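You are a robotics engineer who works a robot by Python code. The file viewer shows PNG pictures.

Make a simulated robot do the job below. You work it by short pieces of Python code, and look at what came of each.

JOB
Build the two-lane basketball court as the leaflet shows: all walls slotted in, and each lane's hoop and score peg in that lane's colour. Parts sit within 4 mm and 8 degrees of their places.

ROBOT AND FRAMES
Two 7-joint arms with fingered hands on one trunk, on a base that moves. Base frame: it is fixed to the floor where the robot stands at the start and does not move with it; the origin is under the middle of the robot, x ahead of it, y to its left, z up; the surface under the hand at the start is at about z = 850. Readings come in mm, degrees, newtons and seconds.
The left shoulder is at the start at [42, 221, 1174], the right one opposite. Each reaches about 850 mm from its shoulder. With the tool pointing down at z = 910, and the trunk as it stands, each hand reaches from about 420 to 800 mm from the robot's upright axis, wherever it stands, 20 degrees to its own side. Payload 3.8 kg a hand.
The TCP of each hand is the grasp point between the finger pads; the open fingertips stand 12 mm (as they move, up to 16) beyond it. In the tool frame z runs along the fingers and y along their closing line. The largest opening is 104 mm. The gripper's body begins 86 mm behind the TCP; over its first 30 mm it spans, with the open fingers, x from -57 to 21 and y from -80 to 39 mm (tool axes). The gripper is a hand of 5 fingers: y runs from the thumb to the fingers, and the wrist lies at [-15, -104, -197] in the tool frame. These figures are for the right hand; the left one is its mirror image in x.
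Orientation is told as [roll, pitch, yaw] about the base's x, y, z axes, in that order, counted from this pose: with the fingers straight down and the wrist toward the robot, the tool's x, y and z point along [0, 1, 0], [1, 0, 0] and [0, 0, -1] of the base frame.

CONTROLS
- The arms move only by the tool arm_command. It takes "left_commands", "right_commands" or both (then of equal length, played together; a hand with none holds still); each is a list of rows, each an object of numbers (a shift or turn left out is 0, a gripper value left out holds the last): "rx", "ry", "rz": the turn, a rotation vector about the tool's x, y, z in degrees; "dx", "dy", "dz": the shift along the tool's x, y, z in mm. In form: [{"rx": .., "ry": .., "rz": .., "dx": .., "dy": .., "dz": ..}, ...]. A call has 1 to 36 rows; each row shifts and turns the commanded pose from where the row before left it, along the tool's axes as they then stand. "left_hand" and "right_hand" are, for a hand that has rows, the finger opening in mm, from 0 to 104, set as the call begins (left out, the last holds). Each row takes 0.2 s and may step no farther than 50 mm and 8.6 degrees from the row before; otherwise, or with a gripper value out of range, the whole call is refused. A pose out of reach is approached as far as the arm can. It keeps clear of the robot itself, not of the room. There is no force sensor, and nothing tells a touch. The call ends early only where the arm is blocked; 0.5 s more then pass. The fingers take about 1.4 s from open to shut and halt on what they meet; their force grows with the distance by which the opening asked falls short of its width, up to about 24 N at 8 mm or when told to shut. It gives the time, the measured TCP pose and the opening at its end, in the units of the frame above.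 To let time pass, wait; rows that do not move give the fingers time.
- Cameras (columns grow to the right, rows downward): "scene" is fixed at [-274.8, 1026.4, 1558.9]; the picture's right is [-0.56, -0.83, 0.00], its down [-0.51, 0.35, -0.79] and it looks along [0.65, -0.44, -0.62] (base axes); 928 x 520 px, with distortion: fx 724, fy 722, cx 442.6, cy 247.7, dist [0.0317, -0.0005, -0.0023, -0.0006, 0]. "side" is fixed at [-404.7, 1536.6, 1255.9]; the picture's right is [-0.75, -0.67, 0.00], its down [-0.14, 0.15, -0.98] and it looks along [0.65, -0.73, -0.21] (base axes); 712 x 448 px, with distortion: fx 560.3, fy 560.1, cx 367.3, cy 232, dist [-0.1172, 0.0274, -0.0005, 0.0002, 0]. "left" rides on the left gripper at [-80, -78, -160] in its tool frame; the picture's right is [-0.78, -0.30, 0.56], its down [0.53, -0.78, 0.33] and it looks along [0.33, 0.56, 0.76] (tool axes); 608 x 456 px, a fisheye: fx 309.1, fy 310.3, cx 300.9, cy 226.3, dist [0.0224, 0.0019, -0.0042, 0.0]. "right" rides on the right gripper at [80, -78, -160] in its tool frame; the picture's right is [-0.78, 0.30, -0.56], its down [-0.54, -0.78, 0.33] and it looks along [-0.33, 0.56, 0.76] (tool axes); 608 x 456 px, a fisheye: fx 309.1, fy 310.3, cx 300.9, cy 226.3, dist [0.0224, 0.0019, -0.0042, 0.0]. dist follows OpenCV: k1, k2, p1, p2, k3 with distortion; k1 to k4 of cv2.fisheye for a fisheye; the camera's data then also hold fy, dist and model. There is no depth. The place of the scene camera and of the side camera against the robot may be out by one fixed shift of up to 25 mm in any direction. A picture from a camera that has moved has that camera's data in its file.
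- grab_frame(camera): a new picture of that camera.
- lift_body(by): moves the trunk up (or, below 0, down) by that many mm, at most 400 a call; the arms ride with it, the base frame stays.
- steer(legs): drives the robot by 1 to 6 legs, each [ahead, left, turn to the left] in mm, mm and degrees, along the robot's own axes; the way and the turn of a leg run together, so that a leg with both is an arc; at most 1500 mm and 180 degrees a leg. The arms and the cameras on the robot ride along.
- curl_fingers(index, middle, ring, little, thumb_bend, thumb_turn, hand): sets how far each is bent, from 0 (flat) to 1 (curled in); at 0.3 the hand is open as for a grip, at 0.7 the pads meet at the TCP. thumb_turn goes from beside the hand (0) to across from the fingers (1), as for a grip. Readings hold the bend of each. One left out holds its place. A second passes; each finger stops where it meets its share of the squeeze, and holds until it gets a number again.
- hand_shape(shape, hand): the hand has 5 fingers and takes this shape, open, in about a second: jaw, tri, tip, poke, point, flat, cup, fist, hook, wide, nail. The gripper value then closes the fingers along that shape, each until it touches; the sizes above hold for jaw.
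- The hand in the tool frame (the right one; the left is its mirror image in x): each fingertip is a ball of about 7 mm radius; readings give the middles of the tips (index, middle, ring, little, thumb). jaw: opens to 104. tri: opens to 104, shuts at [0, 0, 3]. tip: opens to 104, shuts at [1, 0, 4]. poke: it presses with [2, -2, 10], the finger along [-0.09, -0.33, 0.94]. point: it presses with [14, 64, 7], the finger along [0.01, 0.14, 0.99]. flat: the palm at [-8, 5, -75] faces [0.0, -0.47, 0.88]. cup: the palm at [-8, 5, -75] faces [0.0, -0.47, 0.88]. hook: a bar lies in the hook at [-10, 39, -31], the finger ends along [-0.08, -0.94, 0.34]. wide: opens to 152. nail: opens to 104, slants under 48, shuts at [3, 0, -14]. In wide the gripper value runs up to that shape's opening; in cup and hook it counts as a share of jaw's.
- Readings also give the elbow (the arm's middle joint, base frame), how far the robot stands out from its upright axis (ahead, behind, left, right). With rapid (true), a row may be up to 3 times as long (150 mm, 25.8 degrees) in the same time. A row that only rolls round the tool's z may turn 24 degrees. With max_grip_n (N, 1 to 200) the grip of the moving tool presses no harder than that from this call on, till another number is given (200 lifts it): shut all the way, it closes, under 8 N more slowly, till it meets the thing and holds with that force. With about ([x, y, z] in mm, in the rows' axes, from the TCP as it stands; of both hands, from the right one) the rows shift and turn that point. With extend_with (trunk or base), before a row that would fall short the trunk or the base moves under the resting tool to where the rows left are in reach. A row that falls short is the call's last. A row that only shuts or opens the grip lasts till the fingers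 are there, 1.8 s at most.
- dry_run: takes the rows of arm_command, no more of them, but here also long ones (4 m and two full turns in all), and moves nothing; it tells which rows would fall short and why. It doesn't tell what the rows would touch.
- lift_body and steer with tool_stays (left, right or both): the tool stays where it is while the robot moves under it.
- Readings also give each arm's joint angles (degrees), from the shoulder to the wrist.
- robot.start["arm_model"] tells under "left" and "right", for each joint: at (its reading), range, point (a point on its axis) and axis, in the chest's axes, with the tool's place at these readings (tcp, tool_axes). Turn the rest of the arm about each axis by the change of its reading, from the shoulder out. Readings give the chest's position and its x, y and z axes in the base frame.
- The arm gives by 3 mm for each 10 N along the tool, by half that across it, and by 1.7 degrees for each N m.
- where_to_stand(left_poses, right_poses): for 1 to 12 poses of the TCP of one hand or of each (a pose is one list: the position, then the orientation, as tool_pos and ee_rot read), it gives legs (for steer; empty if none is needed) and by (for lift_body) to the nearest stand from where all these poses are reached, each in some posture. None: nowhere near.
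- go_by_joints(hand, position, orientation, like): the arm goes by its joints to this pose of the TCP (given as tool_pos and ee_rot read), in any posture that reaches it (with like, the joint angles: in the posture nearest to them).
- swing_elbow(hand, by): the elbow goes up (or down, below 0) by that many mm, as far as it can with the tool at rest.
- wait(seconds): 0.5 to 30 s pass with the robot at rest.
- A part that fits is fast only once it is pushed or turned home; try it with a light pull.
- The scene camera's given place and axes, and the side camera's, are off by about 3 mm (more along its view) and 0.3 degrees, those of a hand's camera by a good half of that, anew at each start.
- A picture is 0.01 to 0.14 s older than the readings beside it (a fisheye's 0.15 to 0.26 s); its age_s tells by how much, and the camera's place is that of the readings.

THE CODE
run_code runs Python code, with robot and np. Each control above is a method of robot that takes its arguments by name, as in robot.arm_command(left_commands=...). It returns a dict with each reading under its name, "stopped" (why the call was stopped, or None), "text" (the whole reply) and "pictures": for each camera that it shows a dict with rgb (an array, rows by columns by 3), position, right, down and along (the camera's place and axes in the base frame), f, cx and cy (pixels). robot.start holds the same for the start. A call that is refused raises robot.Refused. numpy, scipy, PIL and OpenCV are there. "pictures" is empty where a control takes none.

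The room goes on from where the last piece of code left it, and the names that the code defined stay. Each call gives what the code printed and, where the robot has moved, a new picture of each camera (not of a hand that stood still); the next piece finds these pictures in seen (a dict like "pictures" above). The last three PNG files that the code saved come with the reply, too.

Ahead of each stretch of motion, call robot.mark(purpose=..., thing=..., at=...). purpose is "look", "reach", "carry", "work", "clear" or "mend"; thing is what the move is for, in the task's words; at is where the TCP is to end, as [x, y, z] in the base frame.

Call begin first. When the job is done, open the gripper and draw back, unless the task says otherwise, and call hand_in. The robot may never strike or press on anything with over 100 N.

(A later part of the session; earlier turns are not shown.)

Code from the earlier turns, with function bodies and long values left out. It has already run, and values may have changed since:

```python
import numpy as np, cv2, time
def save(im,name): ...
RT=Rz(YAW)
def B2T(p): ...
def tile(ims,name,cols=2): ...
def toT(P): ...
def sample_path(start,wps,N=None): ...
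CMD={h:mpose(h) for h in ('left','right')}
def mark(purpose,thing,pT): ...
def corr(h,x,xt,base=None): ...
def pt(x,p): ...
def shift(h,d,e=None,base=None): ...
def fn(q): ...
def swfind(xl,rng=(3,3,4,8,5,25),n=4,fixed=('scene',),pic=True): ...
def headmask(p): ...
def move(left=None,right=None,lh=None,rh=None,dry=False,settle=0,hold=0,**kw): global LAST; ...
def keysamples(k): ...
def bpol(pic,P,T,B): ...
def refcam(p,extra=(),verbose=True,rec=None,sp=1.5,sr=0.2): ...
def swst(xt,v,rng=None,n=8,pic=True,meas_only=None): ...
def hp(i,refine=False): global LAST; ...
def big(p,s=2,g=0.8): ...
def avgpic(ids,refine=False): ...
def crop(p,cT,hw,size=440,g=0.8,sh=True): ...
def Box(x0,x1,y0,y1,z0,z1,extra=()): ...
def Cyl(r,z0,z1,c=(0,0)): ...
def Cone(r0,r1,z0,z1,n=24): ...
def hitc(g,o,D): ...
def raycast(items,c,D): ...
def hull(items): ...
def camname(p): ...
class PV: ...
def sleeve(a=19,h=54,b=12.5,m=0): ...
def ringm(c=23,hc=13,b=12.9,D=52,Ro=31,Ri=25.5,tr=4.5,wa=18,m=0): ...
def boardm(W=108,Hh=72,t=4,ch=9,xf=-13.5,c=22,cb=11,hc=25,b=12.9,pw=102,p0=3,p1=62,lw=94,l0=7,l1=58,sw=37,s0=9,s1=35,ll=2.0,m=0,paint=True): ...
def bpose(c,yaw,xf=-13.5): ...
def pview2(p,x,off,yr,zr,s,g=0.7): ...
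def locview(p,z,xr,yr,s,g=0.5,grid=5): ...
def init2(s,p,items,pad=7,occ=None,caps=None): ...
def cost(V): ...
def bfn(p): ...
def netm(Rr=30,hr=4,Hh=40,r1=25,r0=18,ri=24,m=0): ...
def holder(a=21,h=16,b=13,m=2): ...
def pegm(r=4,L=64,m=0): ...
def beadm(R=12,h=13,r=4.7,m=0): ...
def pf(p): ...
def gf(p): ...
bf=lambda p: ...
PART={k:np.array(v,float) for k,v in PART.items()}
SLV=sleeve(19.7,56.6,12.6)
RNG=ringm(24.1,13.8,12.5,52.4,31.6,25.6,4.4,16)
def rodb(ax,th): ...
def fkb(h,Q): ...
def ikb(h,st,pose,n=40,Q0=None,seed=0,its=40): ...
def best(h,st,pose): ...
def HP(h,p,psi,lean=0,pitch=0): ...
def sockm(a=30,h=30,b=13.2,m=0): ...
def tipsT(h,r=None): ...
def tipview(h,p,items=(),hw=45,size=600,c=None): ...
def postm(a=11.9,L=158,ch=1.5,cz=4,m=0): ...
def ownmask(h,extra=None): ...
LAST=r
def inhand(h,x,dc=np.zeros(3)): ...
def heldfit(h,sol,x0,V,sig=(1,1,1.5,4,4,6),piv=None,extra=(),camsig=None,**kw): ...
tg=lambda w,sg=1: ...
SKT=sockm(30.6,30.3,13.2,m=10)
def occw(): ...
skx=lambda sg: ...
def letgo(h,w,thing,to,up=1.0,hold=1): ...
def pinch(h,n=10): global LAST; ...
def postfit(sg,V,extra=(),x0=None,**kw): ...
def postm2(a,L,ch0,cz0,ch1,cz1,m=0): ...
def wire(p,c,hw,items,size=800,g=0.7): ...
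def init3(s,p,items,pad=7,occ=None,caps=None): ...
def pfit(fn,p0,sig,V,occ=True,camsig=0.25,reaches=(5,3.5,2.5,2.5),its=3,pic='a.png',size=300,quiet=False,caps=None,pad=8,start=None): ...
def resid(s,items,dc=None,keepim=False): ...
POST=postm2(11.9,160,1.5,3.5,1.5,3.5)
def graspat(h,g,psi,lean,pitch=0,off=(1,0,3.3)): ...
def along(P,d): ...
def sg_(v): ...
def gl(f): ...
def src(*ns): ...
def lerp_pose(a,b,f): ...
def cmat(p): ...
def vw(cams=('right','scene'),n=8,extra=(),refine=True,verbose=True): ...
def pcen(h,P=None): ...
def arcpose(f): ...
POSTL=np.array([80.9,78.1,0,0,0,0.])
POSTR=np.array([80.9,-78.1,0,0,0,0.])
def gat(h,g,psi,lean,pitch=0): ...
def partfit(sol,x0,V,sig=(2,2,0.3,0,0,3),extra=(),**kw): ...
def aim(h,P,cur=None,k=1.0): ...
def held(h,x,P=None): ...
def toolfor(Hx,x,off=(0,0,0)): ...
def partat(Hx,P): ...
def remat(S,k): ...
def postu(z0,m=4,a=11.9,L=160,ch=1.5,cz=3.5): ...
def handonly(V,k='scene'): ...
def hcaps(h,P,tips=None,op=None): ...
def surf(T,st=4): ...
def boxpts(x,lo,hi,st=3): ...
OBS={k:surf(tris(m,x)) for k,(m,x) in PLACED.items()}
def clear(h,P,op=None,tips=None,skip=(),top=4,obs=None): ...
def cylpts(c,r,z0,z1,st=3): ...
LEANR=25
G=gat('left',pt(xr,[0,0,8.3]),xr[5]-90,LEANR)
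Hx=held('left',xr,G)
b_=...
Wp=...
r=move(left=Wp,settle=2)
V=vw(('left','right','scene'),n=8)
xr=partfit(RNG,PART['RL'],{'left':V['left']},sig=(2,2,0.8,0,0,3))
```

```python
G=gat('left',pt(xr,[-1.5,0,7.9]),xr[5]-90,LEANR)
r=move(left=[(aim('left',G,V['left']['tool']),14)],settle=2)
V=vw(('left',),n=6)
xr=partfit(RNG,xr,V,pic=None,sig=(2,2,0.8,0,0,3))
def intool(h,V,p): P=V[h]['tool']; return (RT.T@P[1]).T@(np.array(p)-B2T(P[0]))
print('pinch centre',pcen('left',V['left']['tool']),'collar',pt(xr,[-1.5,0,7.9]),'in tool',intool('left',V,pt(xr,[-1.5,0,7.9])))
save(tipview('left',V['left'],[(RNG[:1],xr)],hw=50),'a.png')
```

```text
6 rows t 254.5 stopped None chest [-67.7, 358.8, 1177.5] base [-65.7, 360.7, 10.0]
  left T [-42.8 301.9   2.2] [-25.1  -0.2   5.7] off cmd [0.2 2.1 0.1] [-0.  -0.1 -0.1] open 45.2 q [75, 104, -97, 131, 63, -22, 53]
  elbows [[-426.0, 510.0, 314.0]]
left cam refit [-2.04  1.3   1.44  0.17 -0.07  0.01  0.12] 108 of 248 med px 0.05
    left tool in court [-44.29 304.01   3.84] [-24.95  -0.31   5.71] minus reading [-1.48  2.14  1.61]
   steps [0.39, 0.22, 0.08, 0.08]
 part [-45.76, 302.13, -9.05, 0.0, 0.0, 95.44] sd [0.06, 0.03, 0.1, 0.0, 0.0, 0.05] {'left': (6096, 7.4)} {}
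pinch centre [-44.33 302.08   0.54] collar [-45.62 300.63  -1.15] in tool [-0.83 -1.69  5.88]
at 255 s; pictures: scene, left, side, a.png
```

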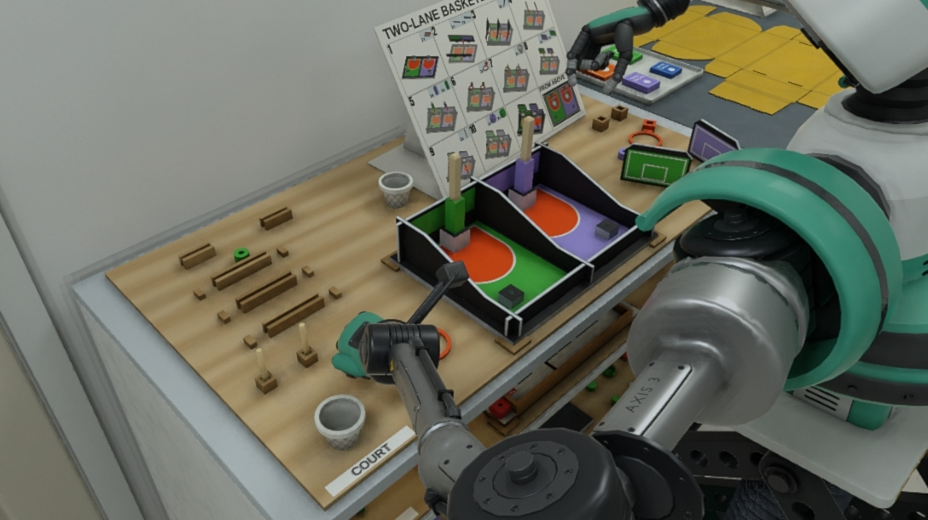

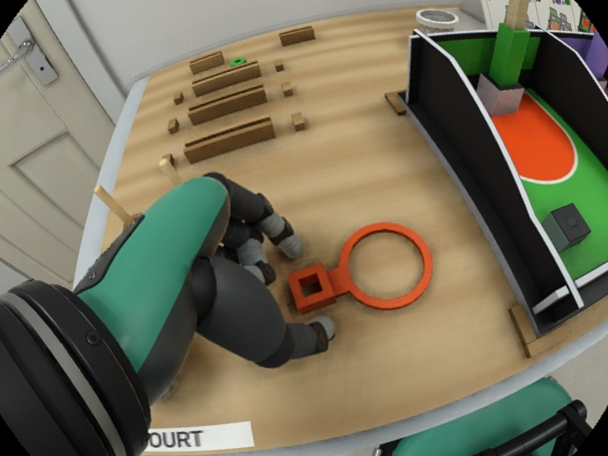

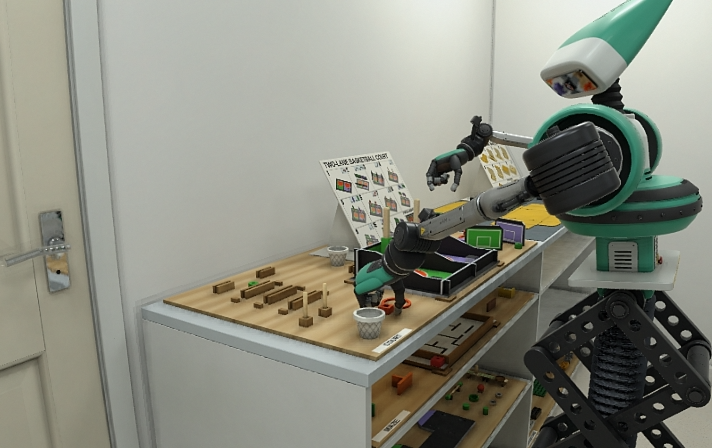

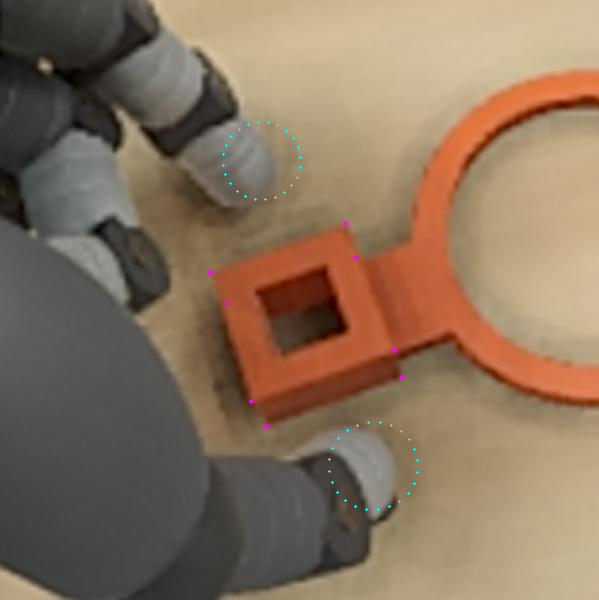

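```python
V=vw(('left','side','scene'),n=6)
print(LAST['left_fingertips'],LAST['left_bend'])
tile([crop(V['side'],(-50,330,20),90,size=800),crop(V['scene'],(-50,330,20),120,size=800),crop(V['left'],(-45,302,0),50,size=800)],'a.png',3)
```

```text
left cam refit [-2.04  1.32  1.44  0.17 -0.07  0.    0.12] 108 of 248 med px 0.05
    left tool in court [-44.29 304.03   3.84] [-24.95  -0.31   5.71] minus reading [-1.48  2.15  1.61]
scene cam refit [-1.41 -0.01 -0.13 -0.01 -0.   -0.02  0.23] 230 of 234 med px 0.07
[[-0.3, 29.5, 3.7], [8.0, -4.1, -47.5], [25.3, -7.4, -55.7], [35.5, -8.4, -61.8], [-0.4, -30.0, 3.9]] [0.53, 0.93, 0.95, 0.96, 0.54, 1.0]
at 255 s; pictures: none, as the robot has not moved
```

View a.png

```text
The path a.png is not an absolute path, it should start with `/`. Maybe you meant /a.png?
```

```python
ims=[crop(V['side'],(-50,330,20),90,size=640),crop(V['scene'],(-50,330,20),120,size=640),crop(V['left'],(-45,302,0),50,size=640)]
print([i.shape for i in ims]); tile(ims,'d.png',3)
import os; print(os.getcwd(),[(f,os.path.getsize(f)) for f in os.listdir('.') if f.endswith('.png')][:20])
```

```text
[(640, 640, 3), (640, 640, 3), (640, 640, 3)]
/workdir/runs/start0 [('a.png', 1432792), ('c.png', 921464), ('d.png', 1023327), ('b.png', 200528)]
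at 255 s; pictures: d.png
```

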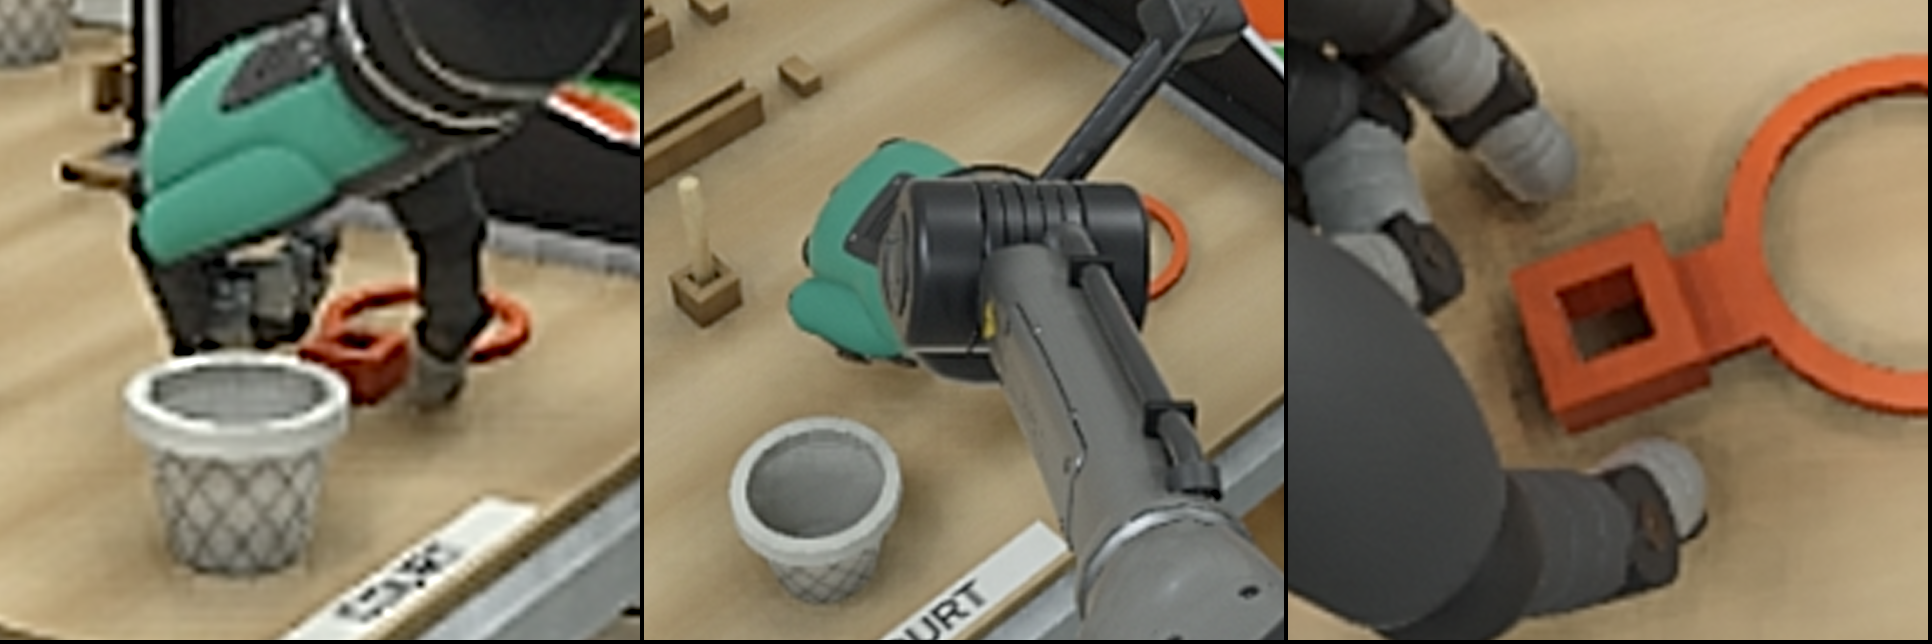

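```python
r=move(left=[(shift('left',[-1.2,-1.0,-1.3]),3)])
r=pinch('left',7)
V=vw(('left',),n=6)
xr2=heldfit('left',RNG,xr,V,sig=(1.5,1.5,0.8,2,2,3),pic=None)
print('pinch centre',pcen('left',V['left']['tool']),'collar',pt(xr2,[-1.5,0,7.9]),'in tool',intool('left',V,pt(xr2,[-1.5,0,7.9])))
save(crop(V['left'],(-45,290,0),70,size=640),'a.png')
Hx=held('left',xr2,V['left']['tool'])
Wp=[(shift('left',[0,0,25]),10,15),(toolfor(Hx,[-10,235,120,0,0,60]),35,60),(toolfor(Hx,[62,105,182,0,0,5]),35,25),(toolfor(Hx,[80.9,78.1,167,0,0,0],[1.4,-2.5,0]),12)]
def partclear(pts,x,top=2,skip=()):
    from scipy.spatial import cKDTree
    Tq=cKDTree(pt(x,pts)); return sorted((round(float(Tq.query(Q)[0].min()),1),k) for k,Q in OBS.items() if k not in skip)[:top]
RPTS=np.r_[cylpts((-52.4,0),31.6,0,4.4),boxpts([0]*6,(-12,-12,0),(12,12,13.8))]
for P_ in sample_path(CMD['left'],Wp): x_=partat(Hx,P_); print(np.round(x_),clear('left',P_,top=1),partclear(RPTS,x_))
r=move(left=Wp,dry=True)
```

```text
1 rows t 255.0 stopped None chest [-67.6, 360.5, 1176.9] base [-65.7, 360.7, 10.0]
  left T [-43.1 301.    2.5] [-25.1  -0.1   5.6] off cmd [1.2 2.3 1.7] [-0.   0.  -0.2] open 45.1 q [75, 104, -97, 131, 64, -23, 53]
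  elbows [[-425.0, 511.0, 316.0]]
 pinch t 256.9 open 15.6 [[-0.7, 11.3, 4.3], [8.1, -2.4, -51.1], [25.3, -7.2, -59.2], [35.6, -8.3, -64.8], [-2.7, -23.7, 4.1]] None
left cam refit [-1.7   0.29  2.03  0.18  0.01 -0.09  0.12] 106 of 248 med px 0.05
    left tool in court [-45.87 301.12   3.03] [-25.03  -0.04   5.52] minus reading [-1.53  1.01  2.1 ]
   steps [3.15, 2.05, 2.15, 1.28, 0.91, 0.77, 0.26]
 held [-50.85, 300.82, -8.78, -0.37, -0.16, 98.49] d [-4.93, -1.24, 0.27, 0.2, -0.35, 3.04] sd [0.09, 0.04, 0.19, 0.13, 0.17, 0.08] {'left': (5457, 7.0)} {}
pinch centre [-51.72 297.22  -0.06] collar [-50.68 299.31  -0.89] in tool [ 0.43 -4.96  4.11]
[-49. 298.  -6.  -0.  -0.  99.] [(29.7, 'N2', 'lit1')] [(57.3, 'sw1'), (69.3, 'fw')]
[-49. 298.   5.  -0.  -0.  99.] [(35.0, 'N2', 'lit1')] [(57.0, 'sw1'), (69.2, 'fw')]
[-47. 294.  20.  -0.  -0.  96.] [(47.3, 'N2', 'lit2')] [(52.7, 'sw1'), (66.1, 'fw')]
[-40. 284.  39.  -0.  -0.  90.] [(54.2, 'G1', 'lit1')] [(42.0, 'sw1'), (59.1, 'fw')]
[-33. 272.  57.  -0.  -0.  83.] [(60.6, 'G1', 'lit1')] [(37.2, 'sw1'), (58.6, 'fw')]
[-26. 261.  76.  -0.  -0.  76.] [(76.5, 'G1', 'lit1')] [(42.0, 'sw1'), (65.6, 'fw')]
[-19. 249.  93.  -0.  -0.  69.] [(87.5, 'sw1', 'idx2')] [(51.2, 'sw1'), (76.3, 'fw')]
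[-12. 237. 108.  -0.  -0.  62.] [(83.3, 'sw1', 'idx2')] [(61.1, 'sw1'), (87.9, 'fw')]
[ -4. 223. 120.  -0.  -0.  56.] [(80.6, 'sw1', 'idx2')] [(70.1, 'sw1'), (99.5, 'fw')]
[  5. 208. 131.  -0.  -0.  49.] [(79.6, 'sw1', 'idx2')] [(78.2, 'sw1'), (103.1, 'postL')]
[ 13. 193. 140.  -0.  -0.  42.] [(80.3, 'sw1', 'idx2')] [(84.4, 'sw1'), (93.1, 'postL')]
[ 22. 177. 148.   0.   0.  35.] [(70.2, 'postL', 'mid1')] [(82.6, 'postL'), (83.8, 'sw1')]
[ 31. 161. 156.  -0.   0.  28.] [(54.7, 'postL', 'mid1')] [(72.2, 'postL'), (87.5, 'sw1')]
[ 40. 145. 163.  -0.  -0.  22.] [(44.1, 'postL', 'ring1')] [(57.2, 'postL'), (92.6, 'slvL')]
[ 49. 128. 171.  -0.   0.  15.] [(32.0, 'postL', 'idx2')] [(39.0, 'postL'), (90.4, 'slvL')]
[ 58. 113. 177.  -0.   0.   9.] [(22.8, 'postL', 'idx2')] [(25.1, 'postL'), (91.0, 'slvL')]
[ 66.  99. 177.  -0.   0.   5.] [(17.1, 'postL', 'idx2')] [(17.2, 'postL'), (90.1, 'slvL')]
[ 73.  89. 174.  -0.   0.   2.] [(12.1, 'postL', 'idx2')] [(13.6, 'postL'), (86.9, 'slvL')]
[ 80.  80. 169.  -0.   0.   1.] [(9.3, 'postL', 'idx2')] [(9.2, 'postL'), (82.4, 'slvL')]
[ 82.  76. 167.  -0.   0.   0.] [(9.4, 'postL', 'th2')] [(7.2, 'postL'), (80.4, 'slvL')]
20 rows; every row is in reach
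left fingertips at the last pose, as now bent (base frame): [[422.0, 507.0, 1043.0], [451.0, 525.0, 1089.0], [469.0, 532.0, 1089.0], [482.0, 533.0, 1090.0], [417.0, 541.0, 1044.0]]
at 257 s; pictures: scene, left, side, a.png
```

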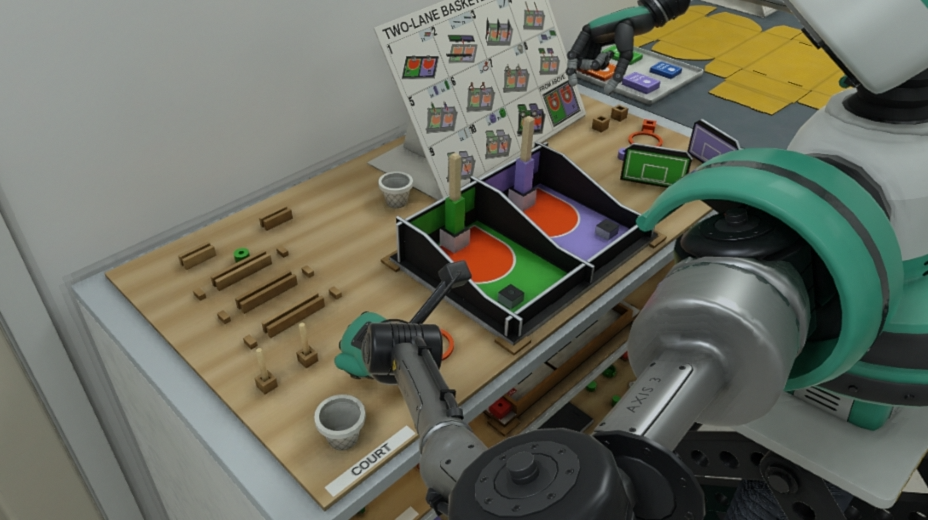

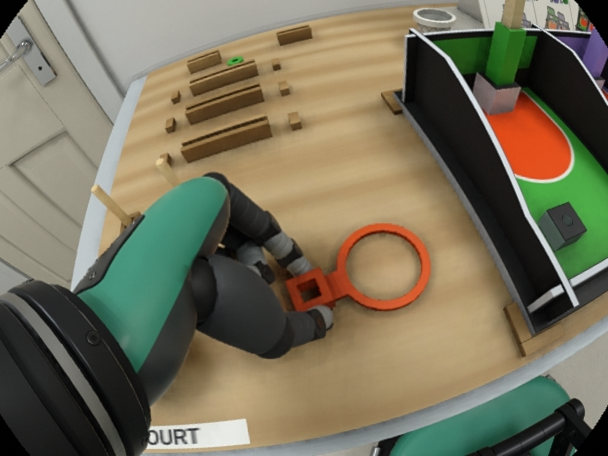

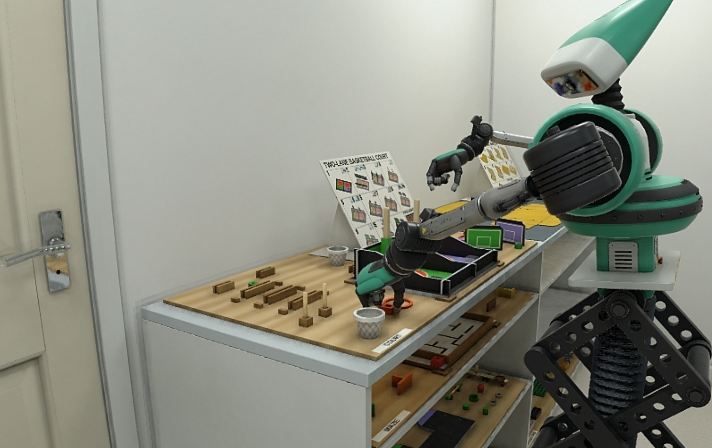

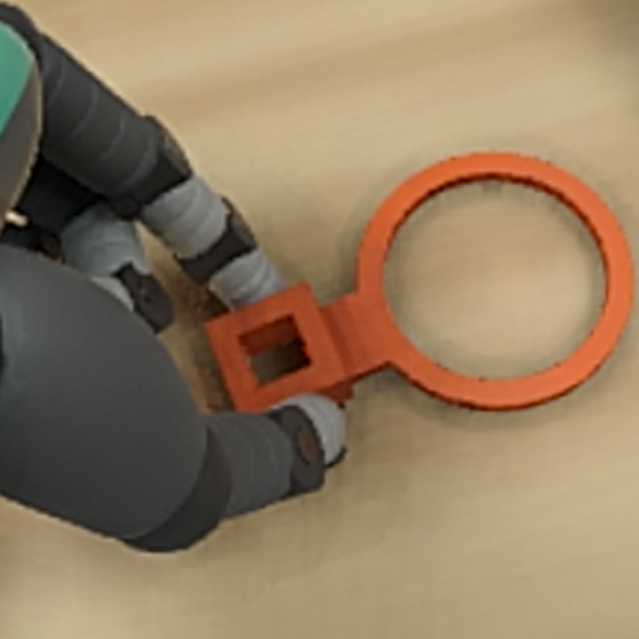

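```python
mark('carry','left ring',toT(toolfor(Hx,[80.9,78.1,86.4,0,0,0]))[0])
r=move(left=[(shift('left',[0,0,4]),2),(shift('left',[0,0,16]),6)],settle=3); print(r['left_fingertips'],r['left_gripper_width'])
V=vw(('left',),n=6)
x0=partat(Hx,V['left']['tool'])
xr3=heldfit('left',RNG,x0,V,sig=(3,3,3,4,4,4),pic='b.png')
print('pinch centre',pcen('left',V['left']['tool']),'collar',pt(xr3,[-1.5,0,7.9]),'in tool',intool('left',V,pt(xr3,[-1.5,0,7.9])))
save(crop(V['left'],(-45,290,15),70,size=640),'a.png')
```

```text
8 rows t 258.7 stopped None chest [-66.4, 358.7, 1177.3] base [-65.7, 360.7, 10.0]
  left T [-43.7 301.5  15.1] [-25.   -0.3   5.7] off cmd [ 0.6  2.8 -1.7] [ 0.1 -0.2 -0.1] open 14.4 q [75, 105, -95, 132, 66, -24, 51]
  elbows [[-435.0, 511.0, 319.0]]
[[0.8, 12.8, 4.9], [8.6, -2.8, -54.1], [25.0, -4.2, -61.4], [36.0, -6.2, -66.8], [0.2, -22.4, 3.6]] 14.4
left cam refit [-2.19  0.28  2.39  0.11 -0.03 -0.1   0.13] 119 of 253 med px 0.05
    left tool in court [-45.61 302.36  17.61] [-24.9   -0.36   5.6 ] minus reading [-1.92  0.84  2.48]
   steps [1.45, 1.96, 0.58, 1.56, 1.46, 1.58, 1.03]
 held [-49.3, 303.36, 3.9, 0.14, -1.61, 96.29] d [1.23, 0.88, -2.05, 1.2, 1.03, -2.25] sd [0.1, 0.04, 0.17, 0.11, 0.18, 0.09] {'left': (5357, 6.5)} {}
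pinch centre [-50.23 300.57  13.52] collar [-49.09 301.65  11.76] in tool [ 2.12 -3.57  5.44]
at 259 s; pictures: scene, left, side, b.png, a.png
```

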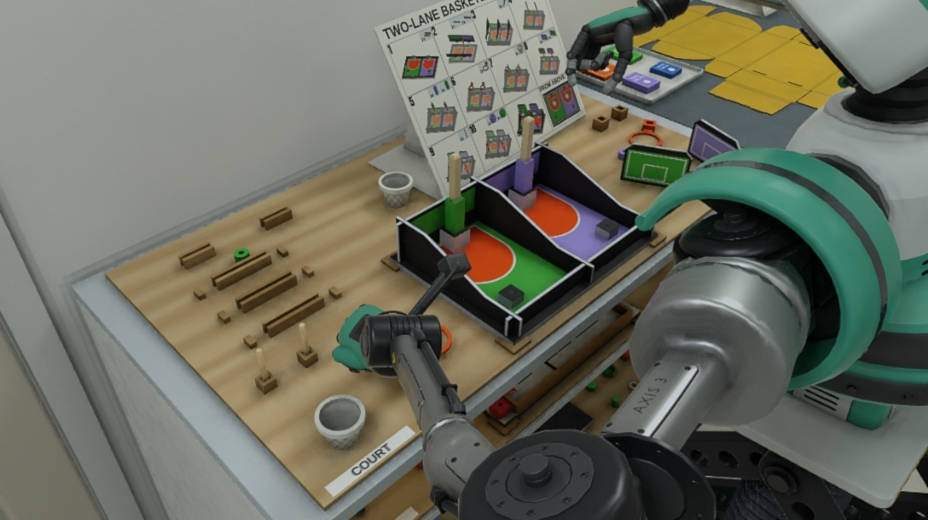

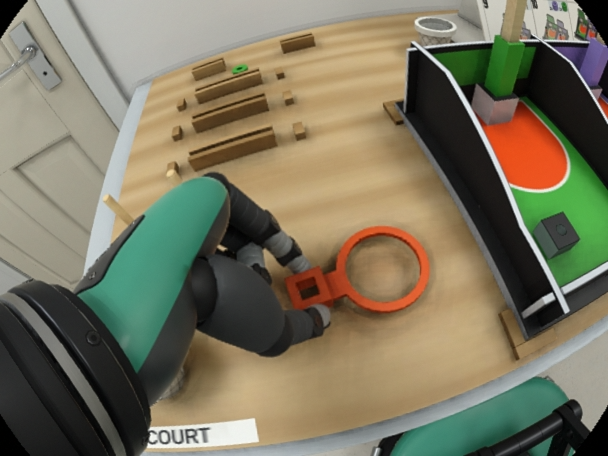

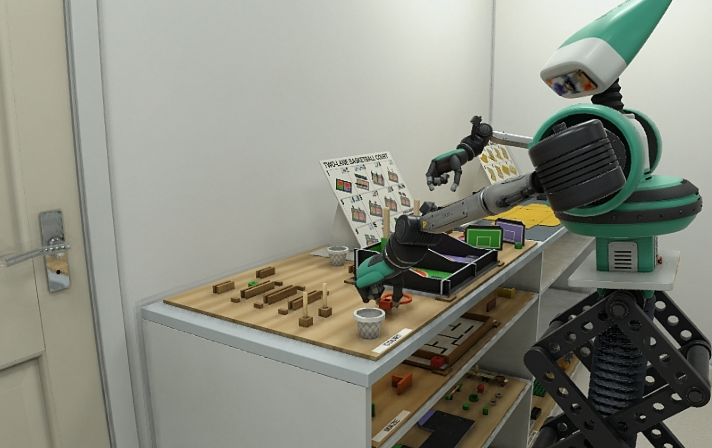

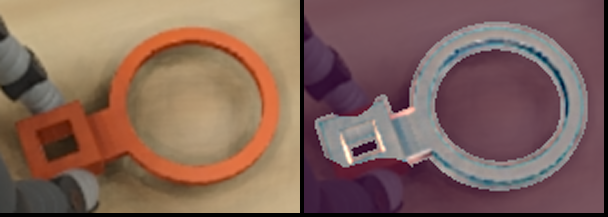

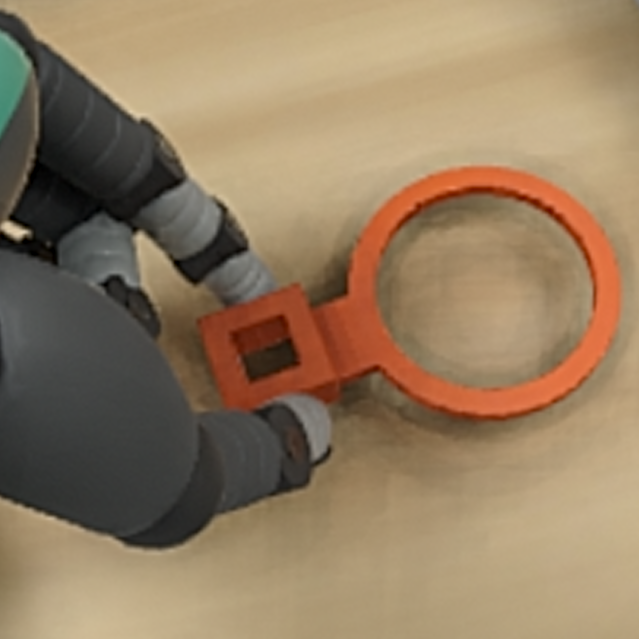

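```python
Hx=held('left',xr3,V['left']['tool'])
Wp=[(shift('left',[0,0,12]),12,10),(toolfor(Hx,[-10,235,120,0,0,60]),32,60),(toolfor(Hx,[62,105,182,0,0,5]),32,25),(toolfor(Hx,[80.9,78.1,168,0,0,0],[1.8,-3,0]),12)]
r=move(left=Wp,settle=3); print(r['left_fingertips'],r['left_gripper_width'])
V=vw(('left','right','scene'),n=8)
x0=partat(Hx,V['left']['tool']); print(x0)
xa=heldfit('left',RNG,x0,V,sig=(1.5,1.5,1.5,2,3,3),extra=[(postu(87),POSTL)],occ=occw(),camsig=0.5)
tile([wire(V[k],(60,78,165),70,[(RNG,xa),(POST,POSTL)],size=600) for k in ('left','right','scene')],'b.png',3)
```

```text
21 rows t 263.0 stopped None chest [-67.1, 358.7, 1178.2] base [-65.7, 360.7, 10.0]
  left T [ 81.4  72.7 179.3] [-26.4  -0.6 -90.6] off cmd [-0.3  1.2 -2.4] [ 0.1 -0.1  0.1] open 16.5 q [96, 26, -80, 57, 129, -96, -46]
  elbows [[-114.0, 316.0, 308.0]]
[[-0.7, 12.7, 3.8], [8.6, -2.8, -54.1], [25.1, -4.8, -61.2], [36.7, -5.9, -67.0], [-0.8, -21.5, 4.6]] 16.5
left cam refit [-1.8   1.85  0.41  0.11  0.2  -0.06  0.1 ] 325 of 383 med px 0.09
    left tool in court [ 79.27  75.3  179.53] [-26.58  -0.46 -90.66] minus reading [-2.09  2.57  0.2 ]
right cam refit [-1.73  1.59 -0.69 -0.15 -0.08  0.11  0.46] 282 of 315 med px 0.09
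    right tool in court [  67.18 -211.95  173.5 ] [39.73 -0.19 20.02] minus reading [-1.41  1.48 -0.82]
scene cam refit [-1.42 -0.04 -0.2  -0.01  0.   -0.01  0.23] 142 of 234 med px 0.07
[ 80.26  78.84 165.78   0.06   0.07   0.03]
   steps [2.59, 1.12, 0.64, 0.53, 0.1]
 held [78.65, 79.81, 167.54, -0.88, -0.87, 1.61] d [-1.61, 1.12, 1.84, -0.95, -0.94, 1.59] sd [0.13, 0.19, 0.26, 0.09, 0.07, 0.06] {'left': (5578, 7.4), 'right': (2221, 6.5)} {}
at 263 s; pictures: scene, left, side, a.png, b.png
```

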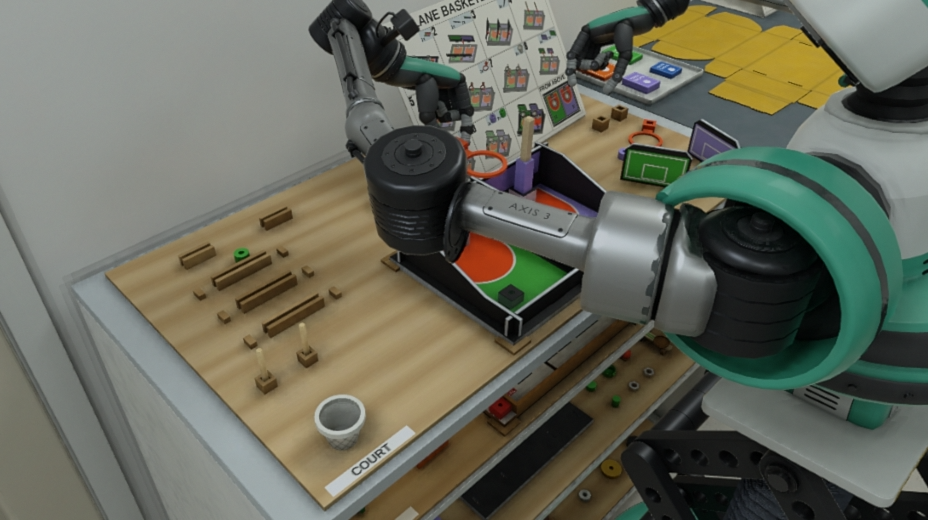

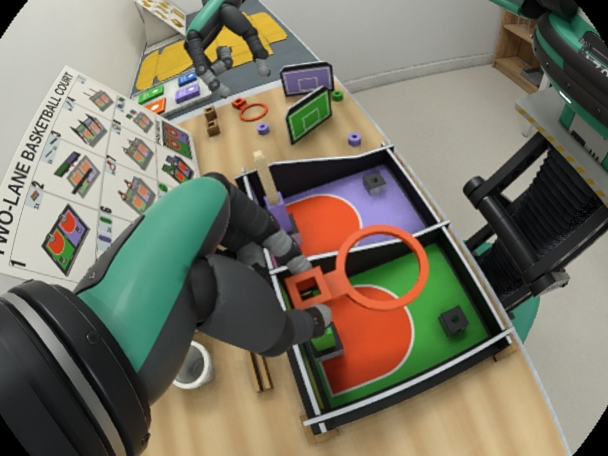

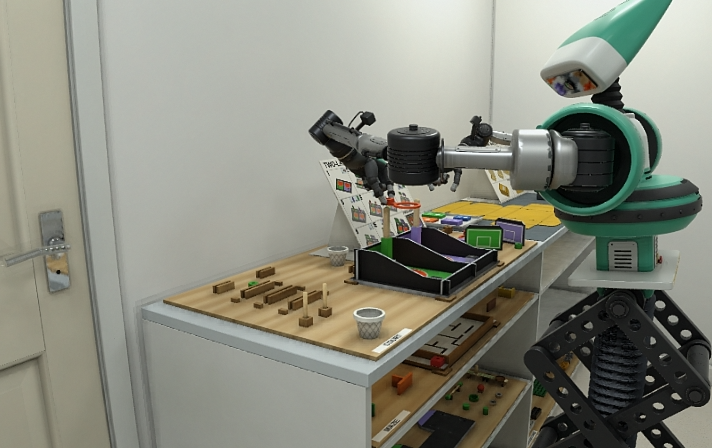

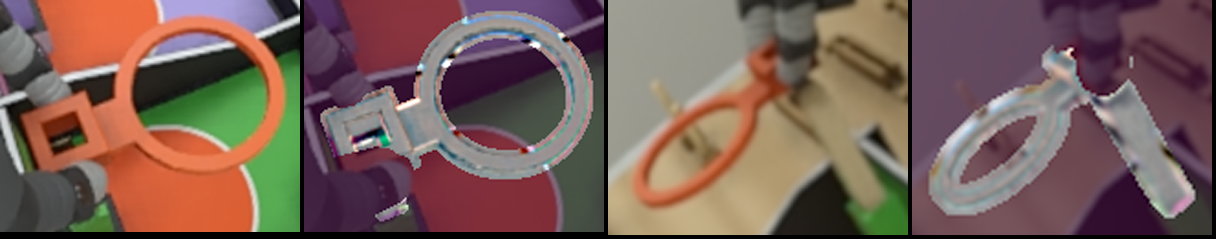

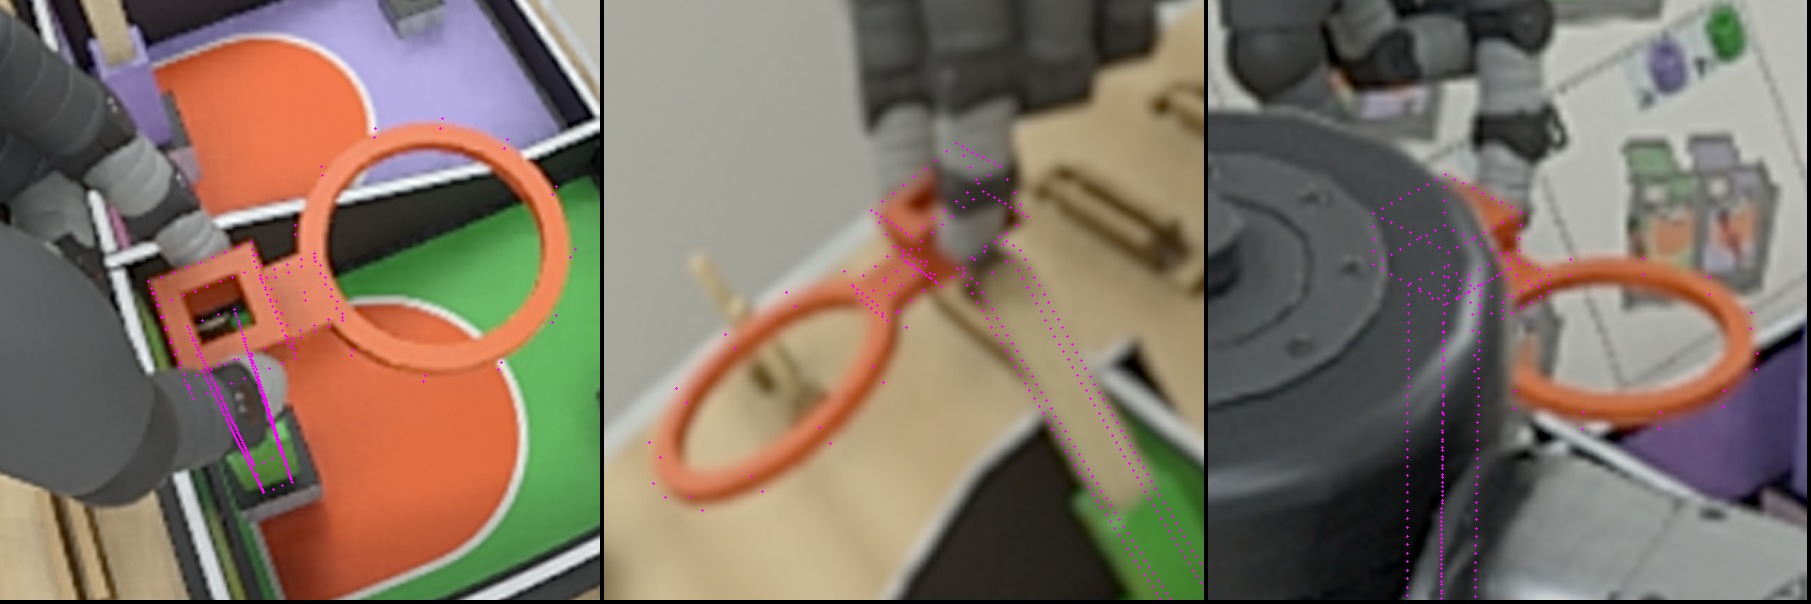

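```python
xt=np.array([80.9,78.1,162.5,0,0,0])
r=move(left=[(corr('left',xa,xt),3)],settle=3); print(r['left_fingertips'],r['left_gripper_width'])
V=vw(('left','right','scene'),n=8)
xa=heldfit('left',RNG,xt,V,sig=(1.5,1.5,1.5,2,2,2),extra=[(postu(87),POSTL)],occ=occw(),camsig=0.4)
tile([wire(V[k],(81,78,165),30,[(RNG[:1],xa),(postu(140),POSTL)],size=600) for k in ('left','right','scene')],'b.png',3)
```

```text
7 rows t 264.5 stopped None chest [-67.2, 358.8, 1178.2] base [-65.7, 360.7, 10.0]
  left T [ 83.8  72.6 174.6] [-27.3   0.  -92.4] off cmd [-0.2  3.  -1.9] [ 0.1 -0.3 -0.1] open 16.5 q [96, 23, -80, 52, 129, -98, -47]
  elbows [[-107.0, 305.0, 307.0]]
[[-0.7, 12.7, 3.8], [8.6, -2.8, -54.1], [25.1, -4.8, -61.2], [36.7, -5.9, -67.0], [-0.8, -21.5, 4.6]] 16.5
left cam refit [-1.37  2.39  1.3   0.07  0.15 -0.03  0.09] 331 of 395 med px 0.1
    left tool in court [ 82.36  75.5  175.81] [-27.44   0.09 -92.43] minus reading [-1.41  2.89  1.18]
right cam refit [-1.42  1.39 -0.74 -0.14 -0.06  0.13  0.47] 283 of 315 med px 0.09
    right tool in court [  67.38 -212.15  173.46] [39.75 -0.18 20.03] minus reading [-1.21  1.29 -0.87]
scene cam refit [-1.3  -0.16 -0.33 -0.01 -0.   -0.01  0.23] 163 of 234 med px 0.07
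   steps [1.19, 0.35, 0.34, 0.18]
 held [81.04, 77.68, 163.48, -0.08, -0.14, -0.01] d [0.12, -0.41, 0.99, -0.08, -0.14, -0.01] sd [0.14, 0.21, 0.24, 0.1, 0.06, 0.05] {'left': (5565, 7.2), 'right': (2184, 7.0)} {}
at 265 s; pictures: scene, left, side, a.png, b.png
```

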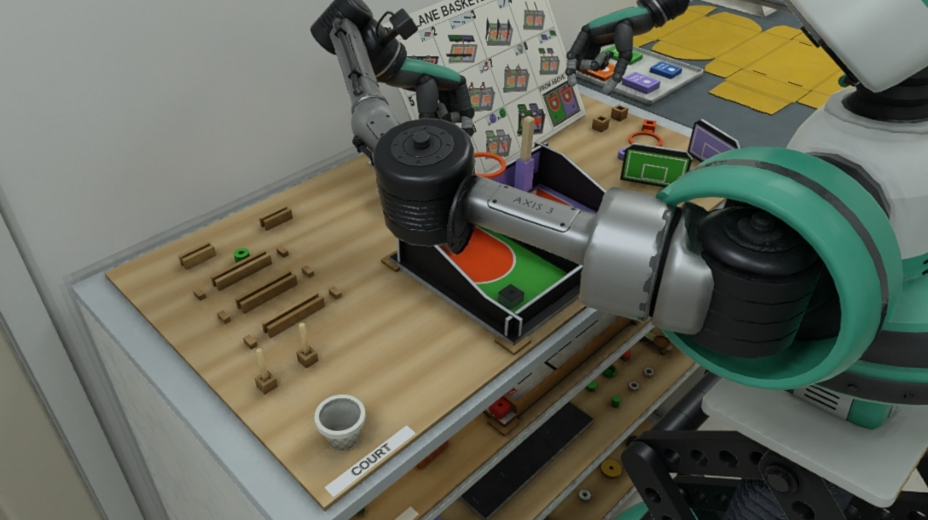

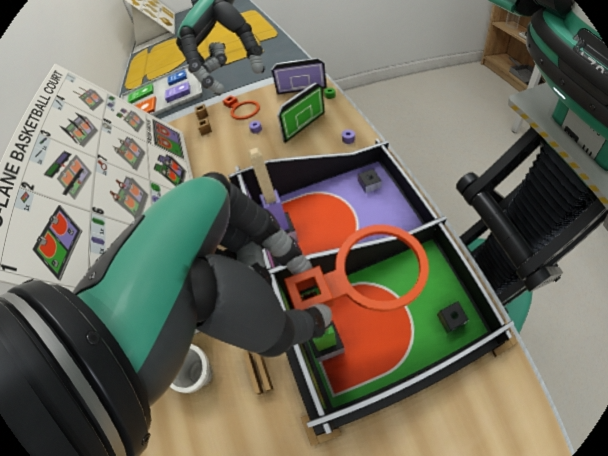

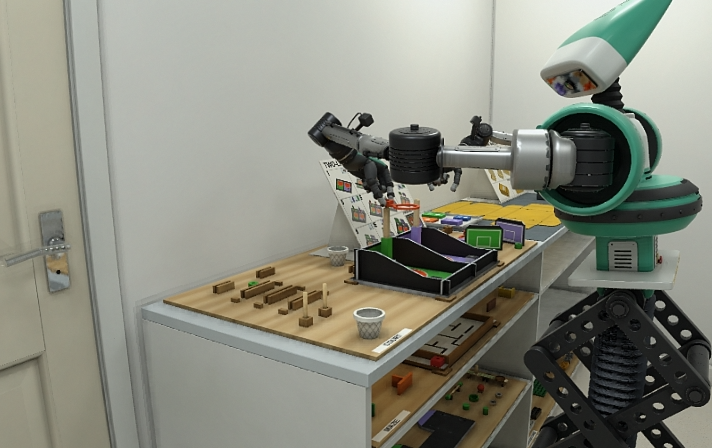

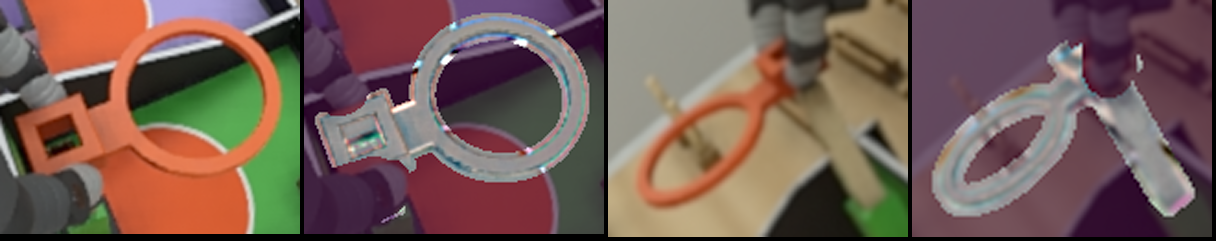

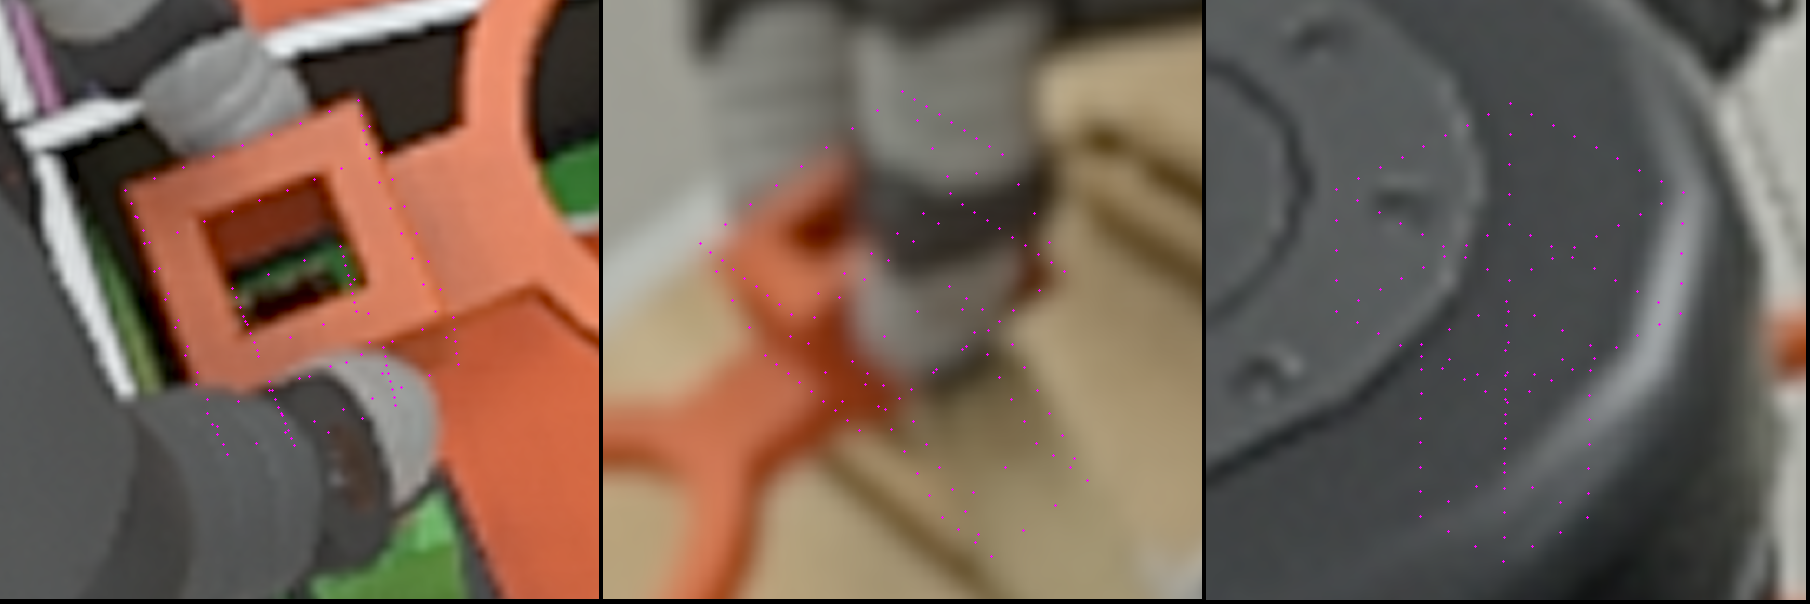

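```python
r=move(left=[(shift('left',[-0.2,0.4,-2]),2),(shift('left',[-0.2,0.4,-9]),2.5)],settle=2); print(r['left_fingertips'],r['left_gripper_width'])
V=vw(('left','right'),n=8)
xa=heldfit('left',RNG,[80.9,78.1,154.5,0,0,0],V,sig=(1.5,1.5,3,2,3,2),extra=[(postu(87),POSTL)],occ=occw(),camsig=0.4)
print('in tool',intool('left',V,pt(xa,[-1.5,0,7.9])))
```

```text
7 rows t 266.0 stopped None chest [-67.2, 358.8, 1178.2] base [-65.7, 360.7, 10.0]
  left T [ 83.9  71.9 165.6] [-27.3   0.  -92.4] off cmd [ 0.2  1.9 -1.9] [ 0.1 -0.3 -0.1] open 16.5 q [95, 23, -80, 52, 128, -98, -48]
  elbows [[-110.0, 306.0, 302.0]]
[[-0.7, 12.7, 3.8], [8.6, -2.8, -54.1], [25.1, -4.8, -61.2], [36.7, -5.9, -67.0], [-0.8, -21.5, 4.6]] 16.5
left cam refit [-0.6   1.9   0.96  0.24  0.07 -0.13  0.09] 329 of 394 med px 0.09
    left tool in court [ 83.43  74.62 166.26] [-27.34   0.25 -92.52] minus reading [-0.52  2.75  0.63]
right cam refit [-1.52  1.35 -0.73 -0.14 -0.06  0.12  0.47] 280 of 315 med px 0.08
    right tool in court [  67.28 -212.18  173.47] [39.75 -0.18 20.03] minus reading [-1.3   1.26 -0.86]
   steps [0.93, 0.51, 0.39, 0.07]
 held [81.38, 77.52, 154.36, -0.04, -0.14, -0.05] d [0.45, -0.58, -0.13, -0.04, -0.14, -0.05] sd [0.11, 0.15, 0.22, 0.1, 0.07, 0.06] {'left': (5537, 7.0), 'right': (2064, 6.4)} {'left': [0.1, -0.4, 0.4]}
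in tool [-1.44 -2.72  5.27]
at 266 s; pictures: scene, left, side, a.png
```

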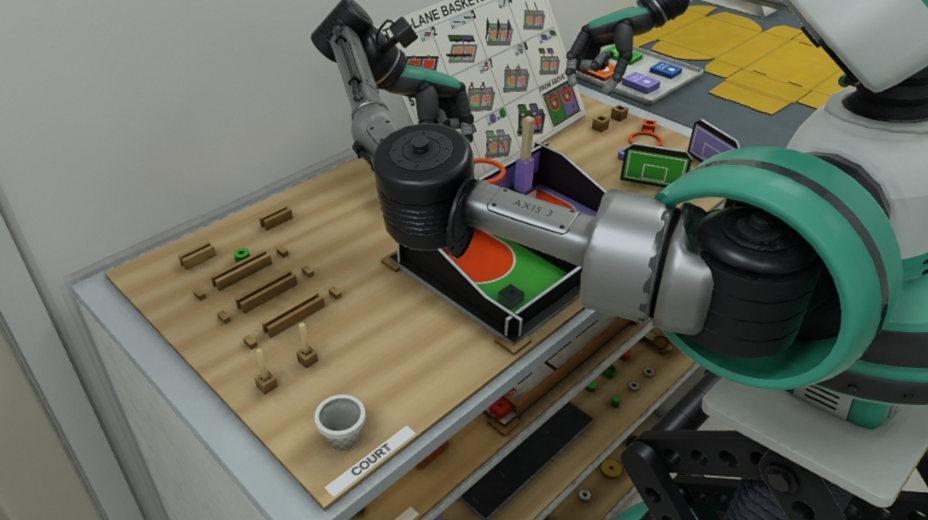

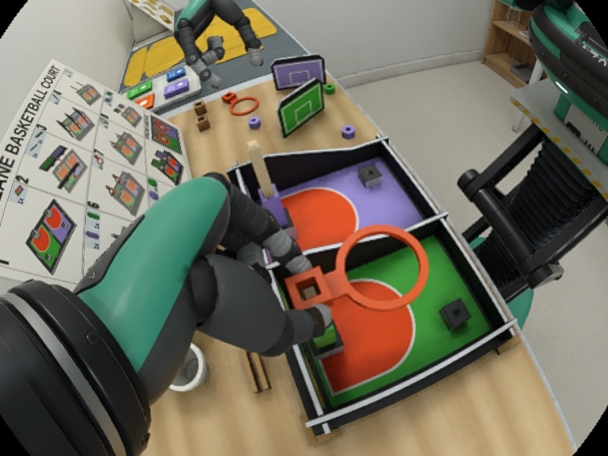

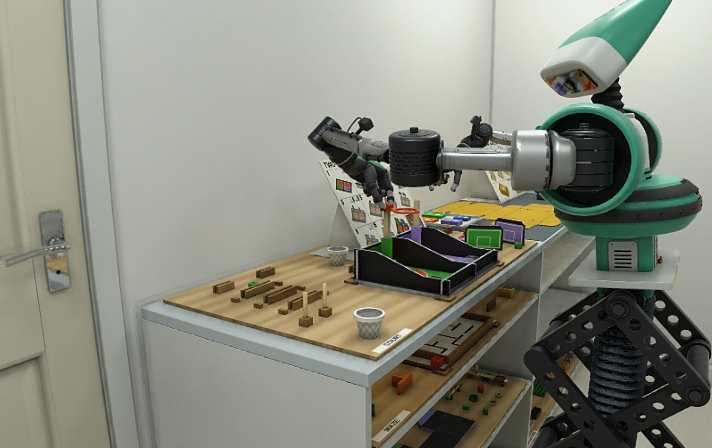

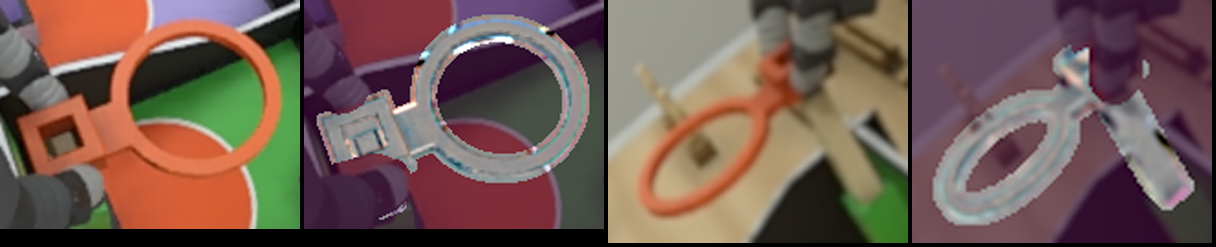

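```python
x3=np.array([80.9,78.0,86.3,0,0,0]); mark('work','left ring',toT(corr('left',xa,x3))[0])
r=move(left=[(corr('left',xa,[80.9,78.0,140,0,0,0]),6,4),(corr('left',xa,[80.9,78.0,96,0,0,0]),11,4),(corr('left',xa,x3),5)],settle=2); print(r['left_fingertips'],r['left_gripper_width'])
V=vw(('left','right'),n=8)
xa=heldfit('left',RNG,x3,V,sig=(1,1,3,2,3,2),extra=[(postu(100),POSTL),(remat(SLV,5),[80.9,78.1,29.9,0,0,0])],occ=occw(),camsig=0.4)
print('in tool',intool('left',V,pt(xa,[-1.5,0,7.9])))
```

```text
12 rows t 268.5 stopped None chest [-68.2, 357.5, 1182.1] base [-65.7, 360.7, 10.0]
  left T [82.6 72.9 97.2] [-27.3   0.  -92.4] off cmd [-0.7  2.5 -2.2] [ 0.3 -0.4 -0.2] open 16.5 q [88, 23, -81, 52, 125, -93, -53]
  elbows [[-114.0, 308.0, 272.0]]
[[-0.7, 12.7, 3.8], [8.6, -2.8, -54.1], [25.1, -4.8, -61.2], [36.7, -5.9, -67.0], [-0.8, -21.5, 4.6]] 16.5
left cam refit [-2.14  2.65  1.1   0.05  0.14 -0.01  0.07] 337 of 396 med px 0.1
    left tool in court [80.54 76.13 98.23] [-27.43   0.07 -92.4 ] minus reading [-2.07  3.22  1.01]
right cam refit [-1.65  1.09 -0.76 -0.1  -0.1   0.12  0.48] 278 of 315 med px 0.1
    right tool in court [  67.14 -212.39  173.52] [39.76 -0.23 20.02] minus reading [-1.33  1.13 -0.81]
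   steps [1.48, 0.87, 0.22, 0.06]
 held [80.95, 77.99, 86.76, -0.7, -0.61, 0.17] d [-0.01, 0.08, 0.52, -0.7, -0.61, 0.17] sd [0.03, 0.08, 0.11, 0.1, 0.05, 0.05] {'left': (6921, 6.7), 'right': (2484, 7.4)} {'left': [0.6, -0.8, 0.5], 'right': [0.9, -0.3, -0.1]}
in tool [ 0.55 -1.89  3.76]
at 269 s; pictures: scene, left, side, a.png
```

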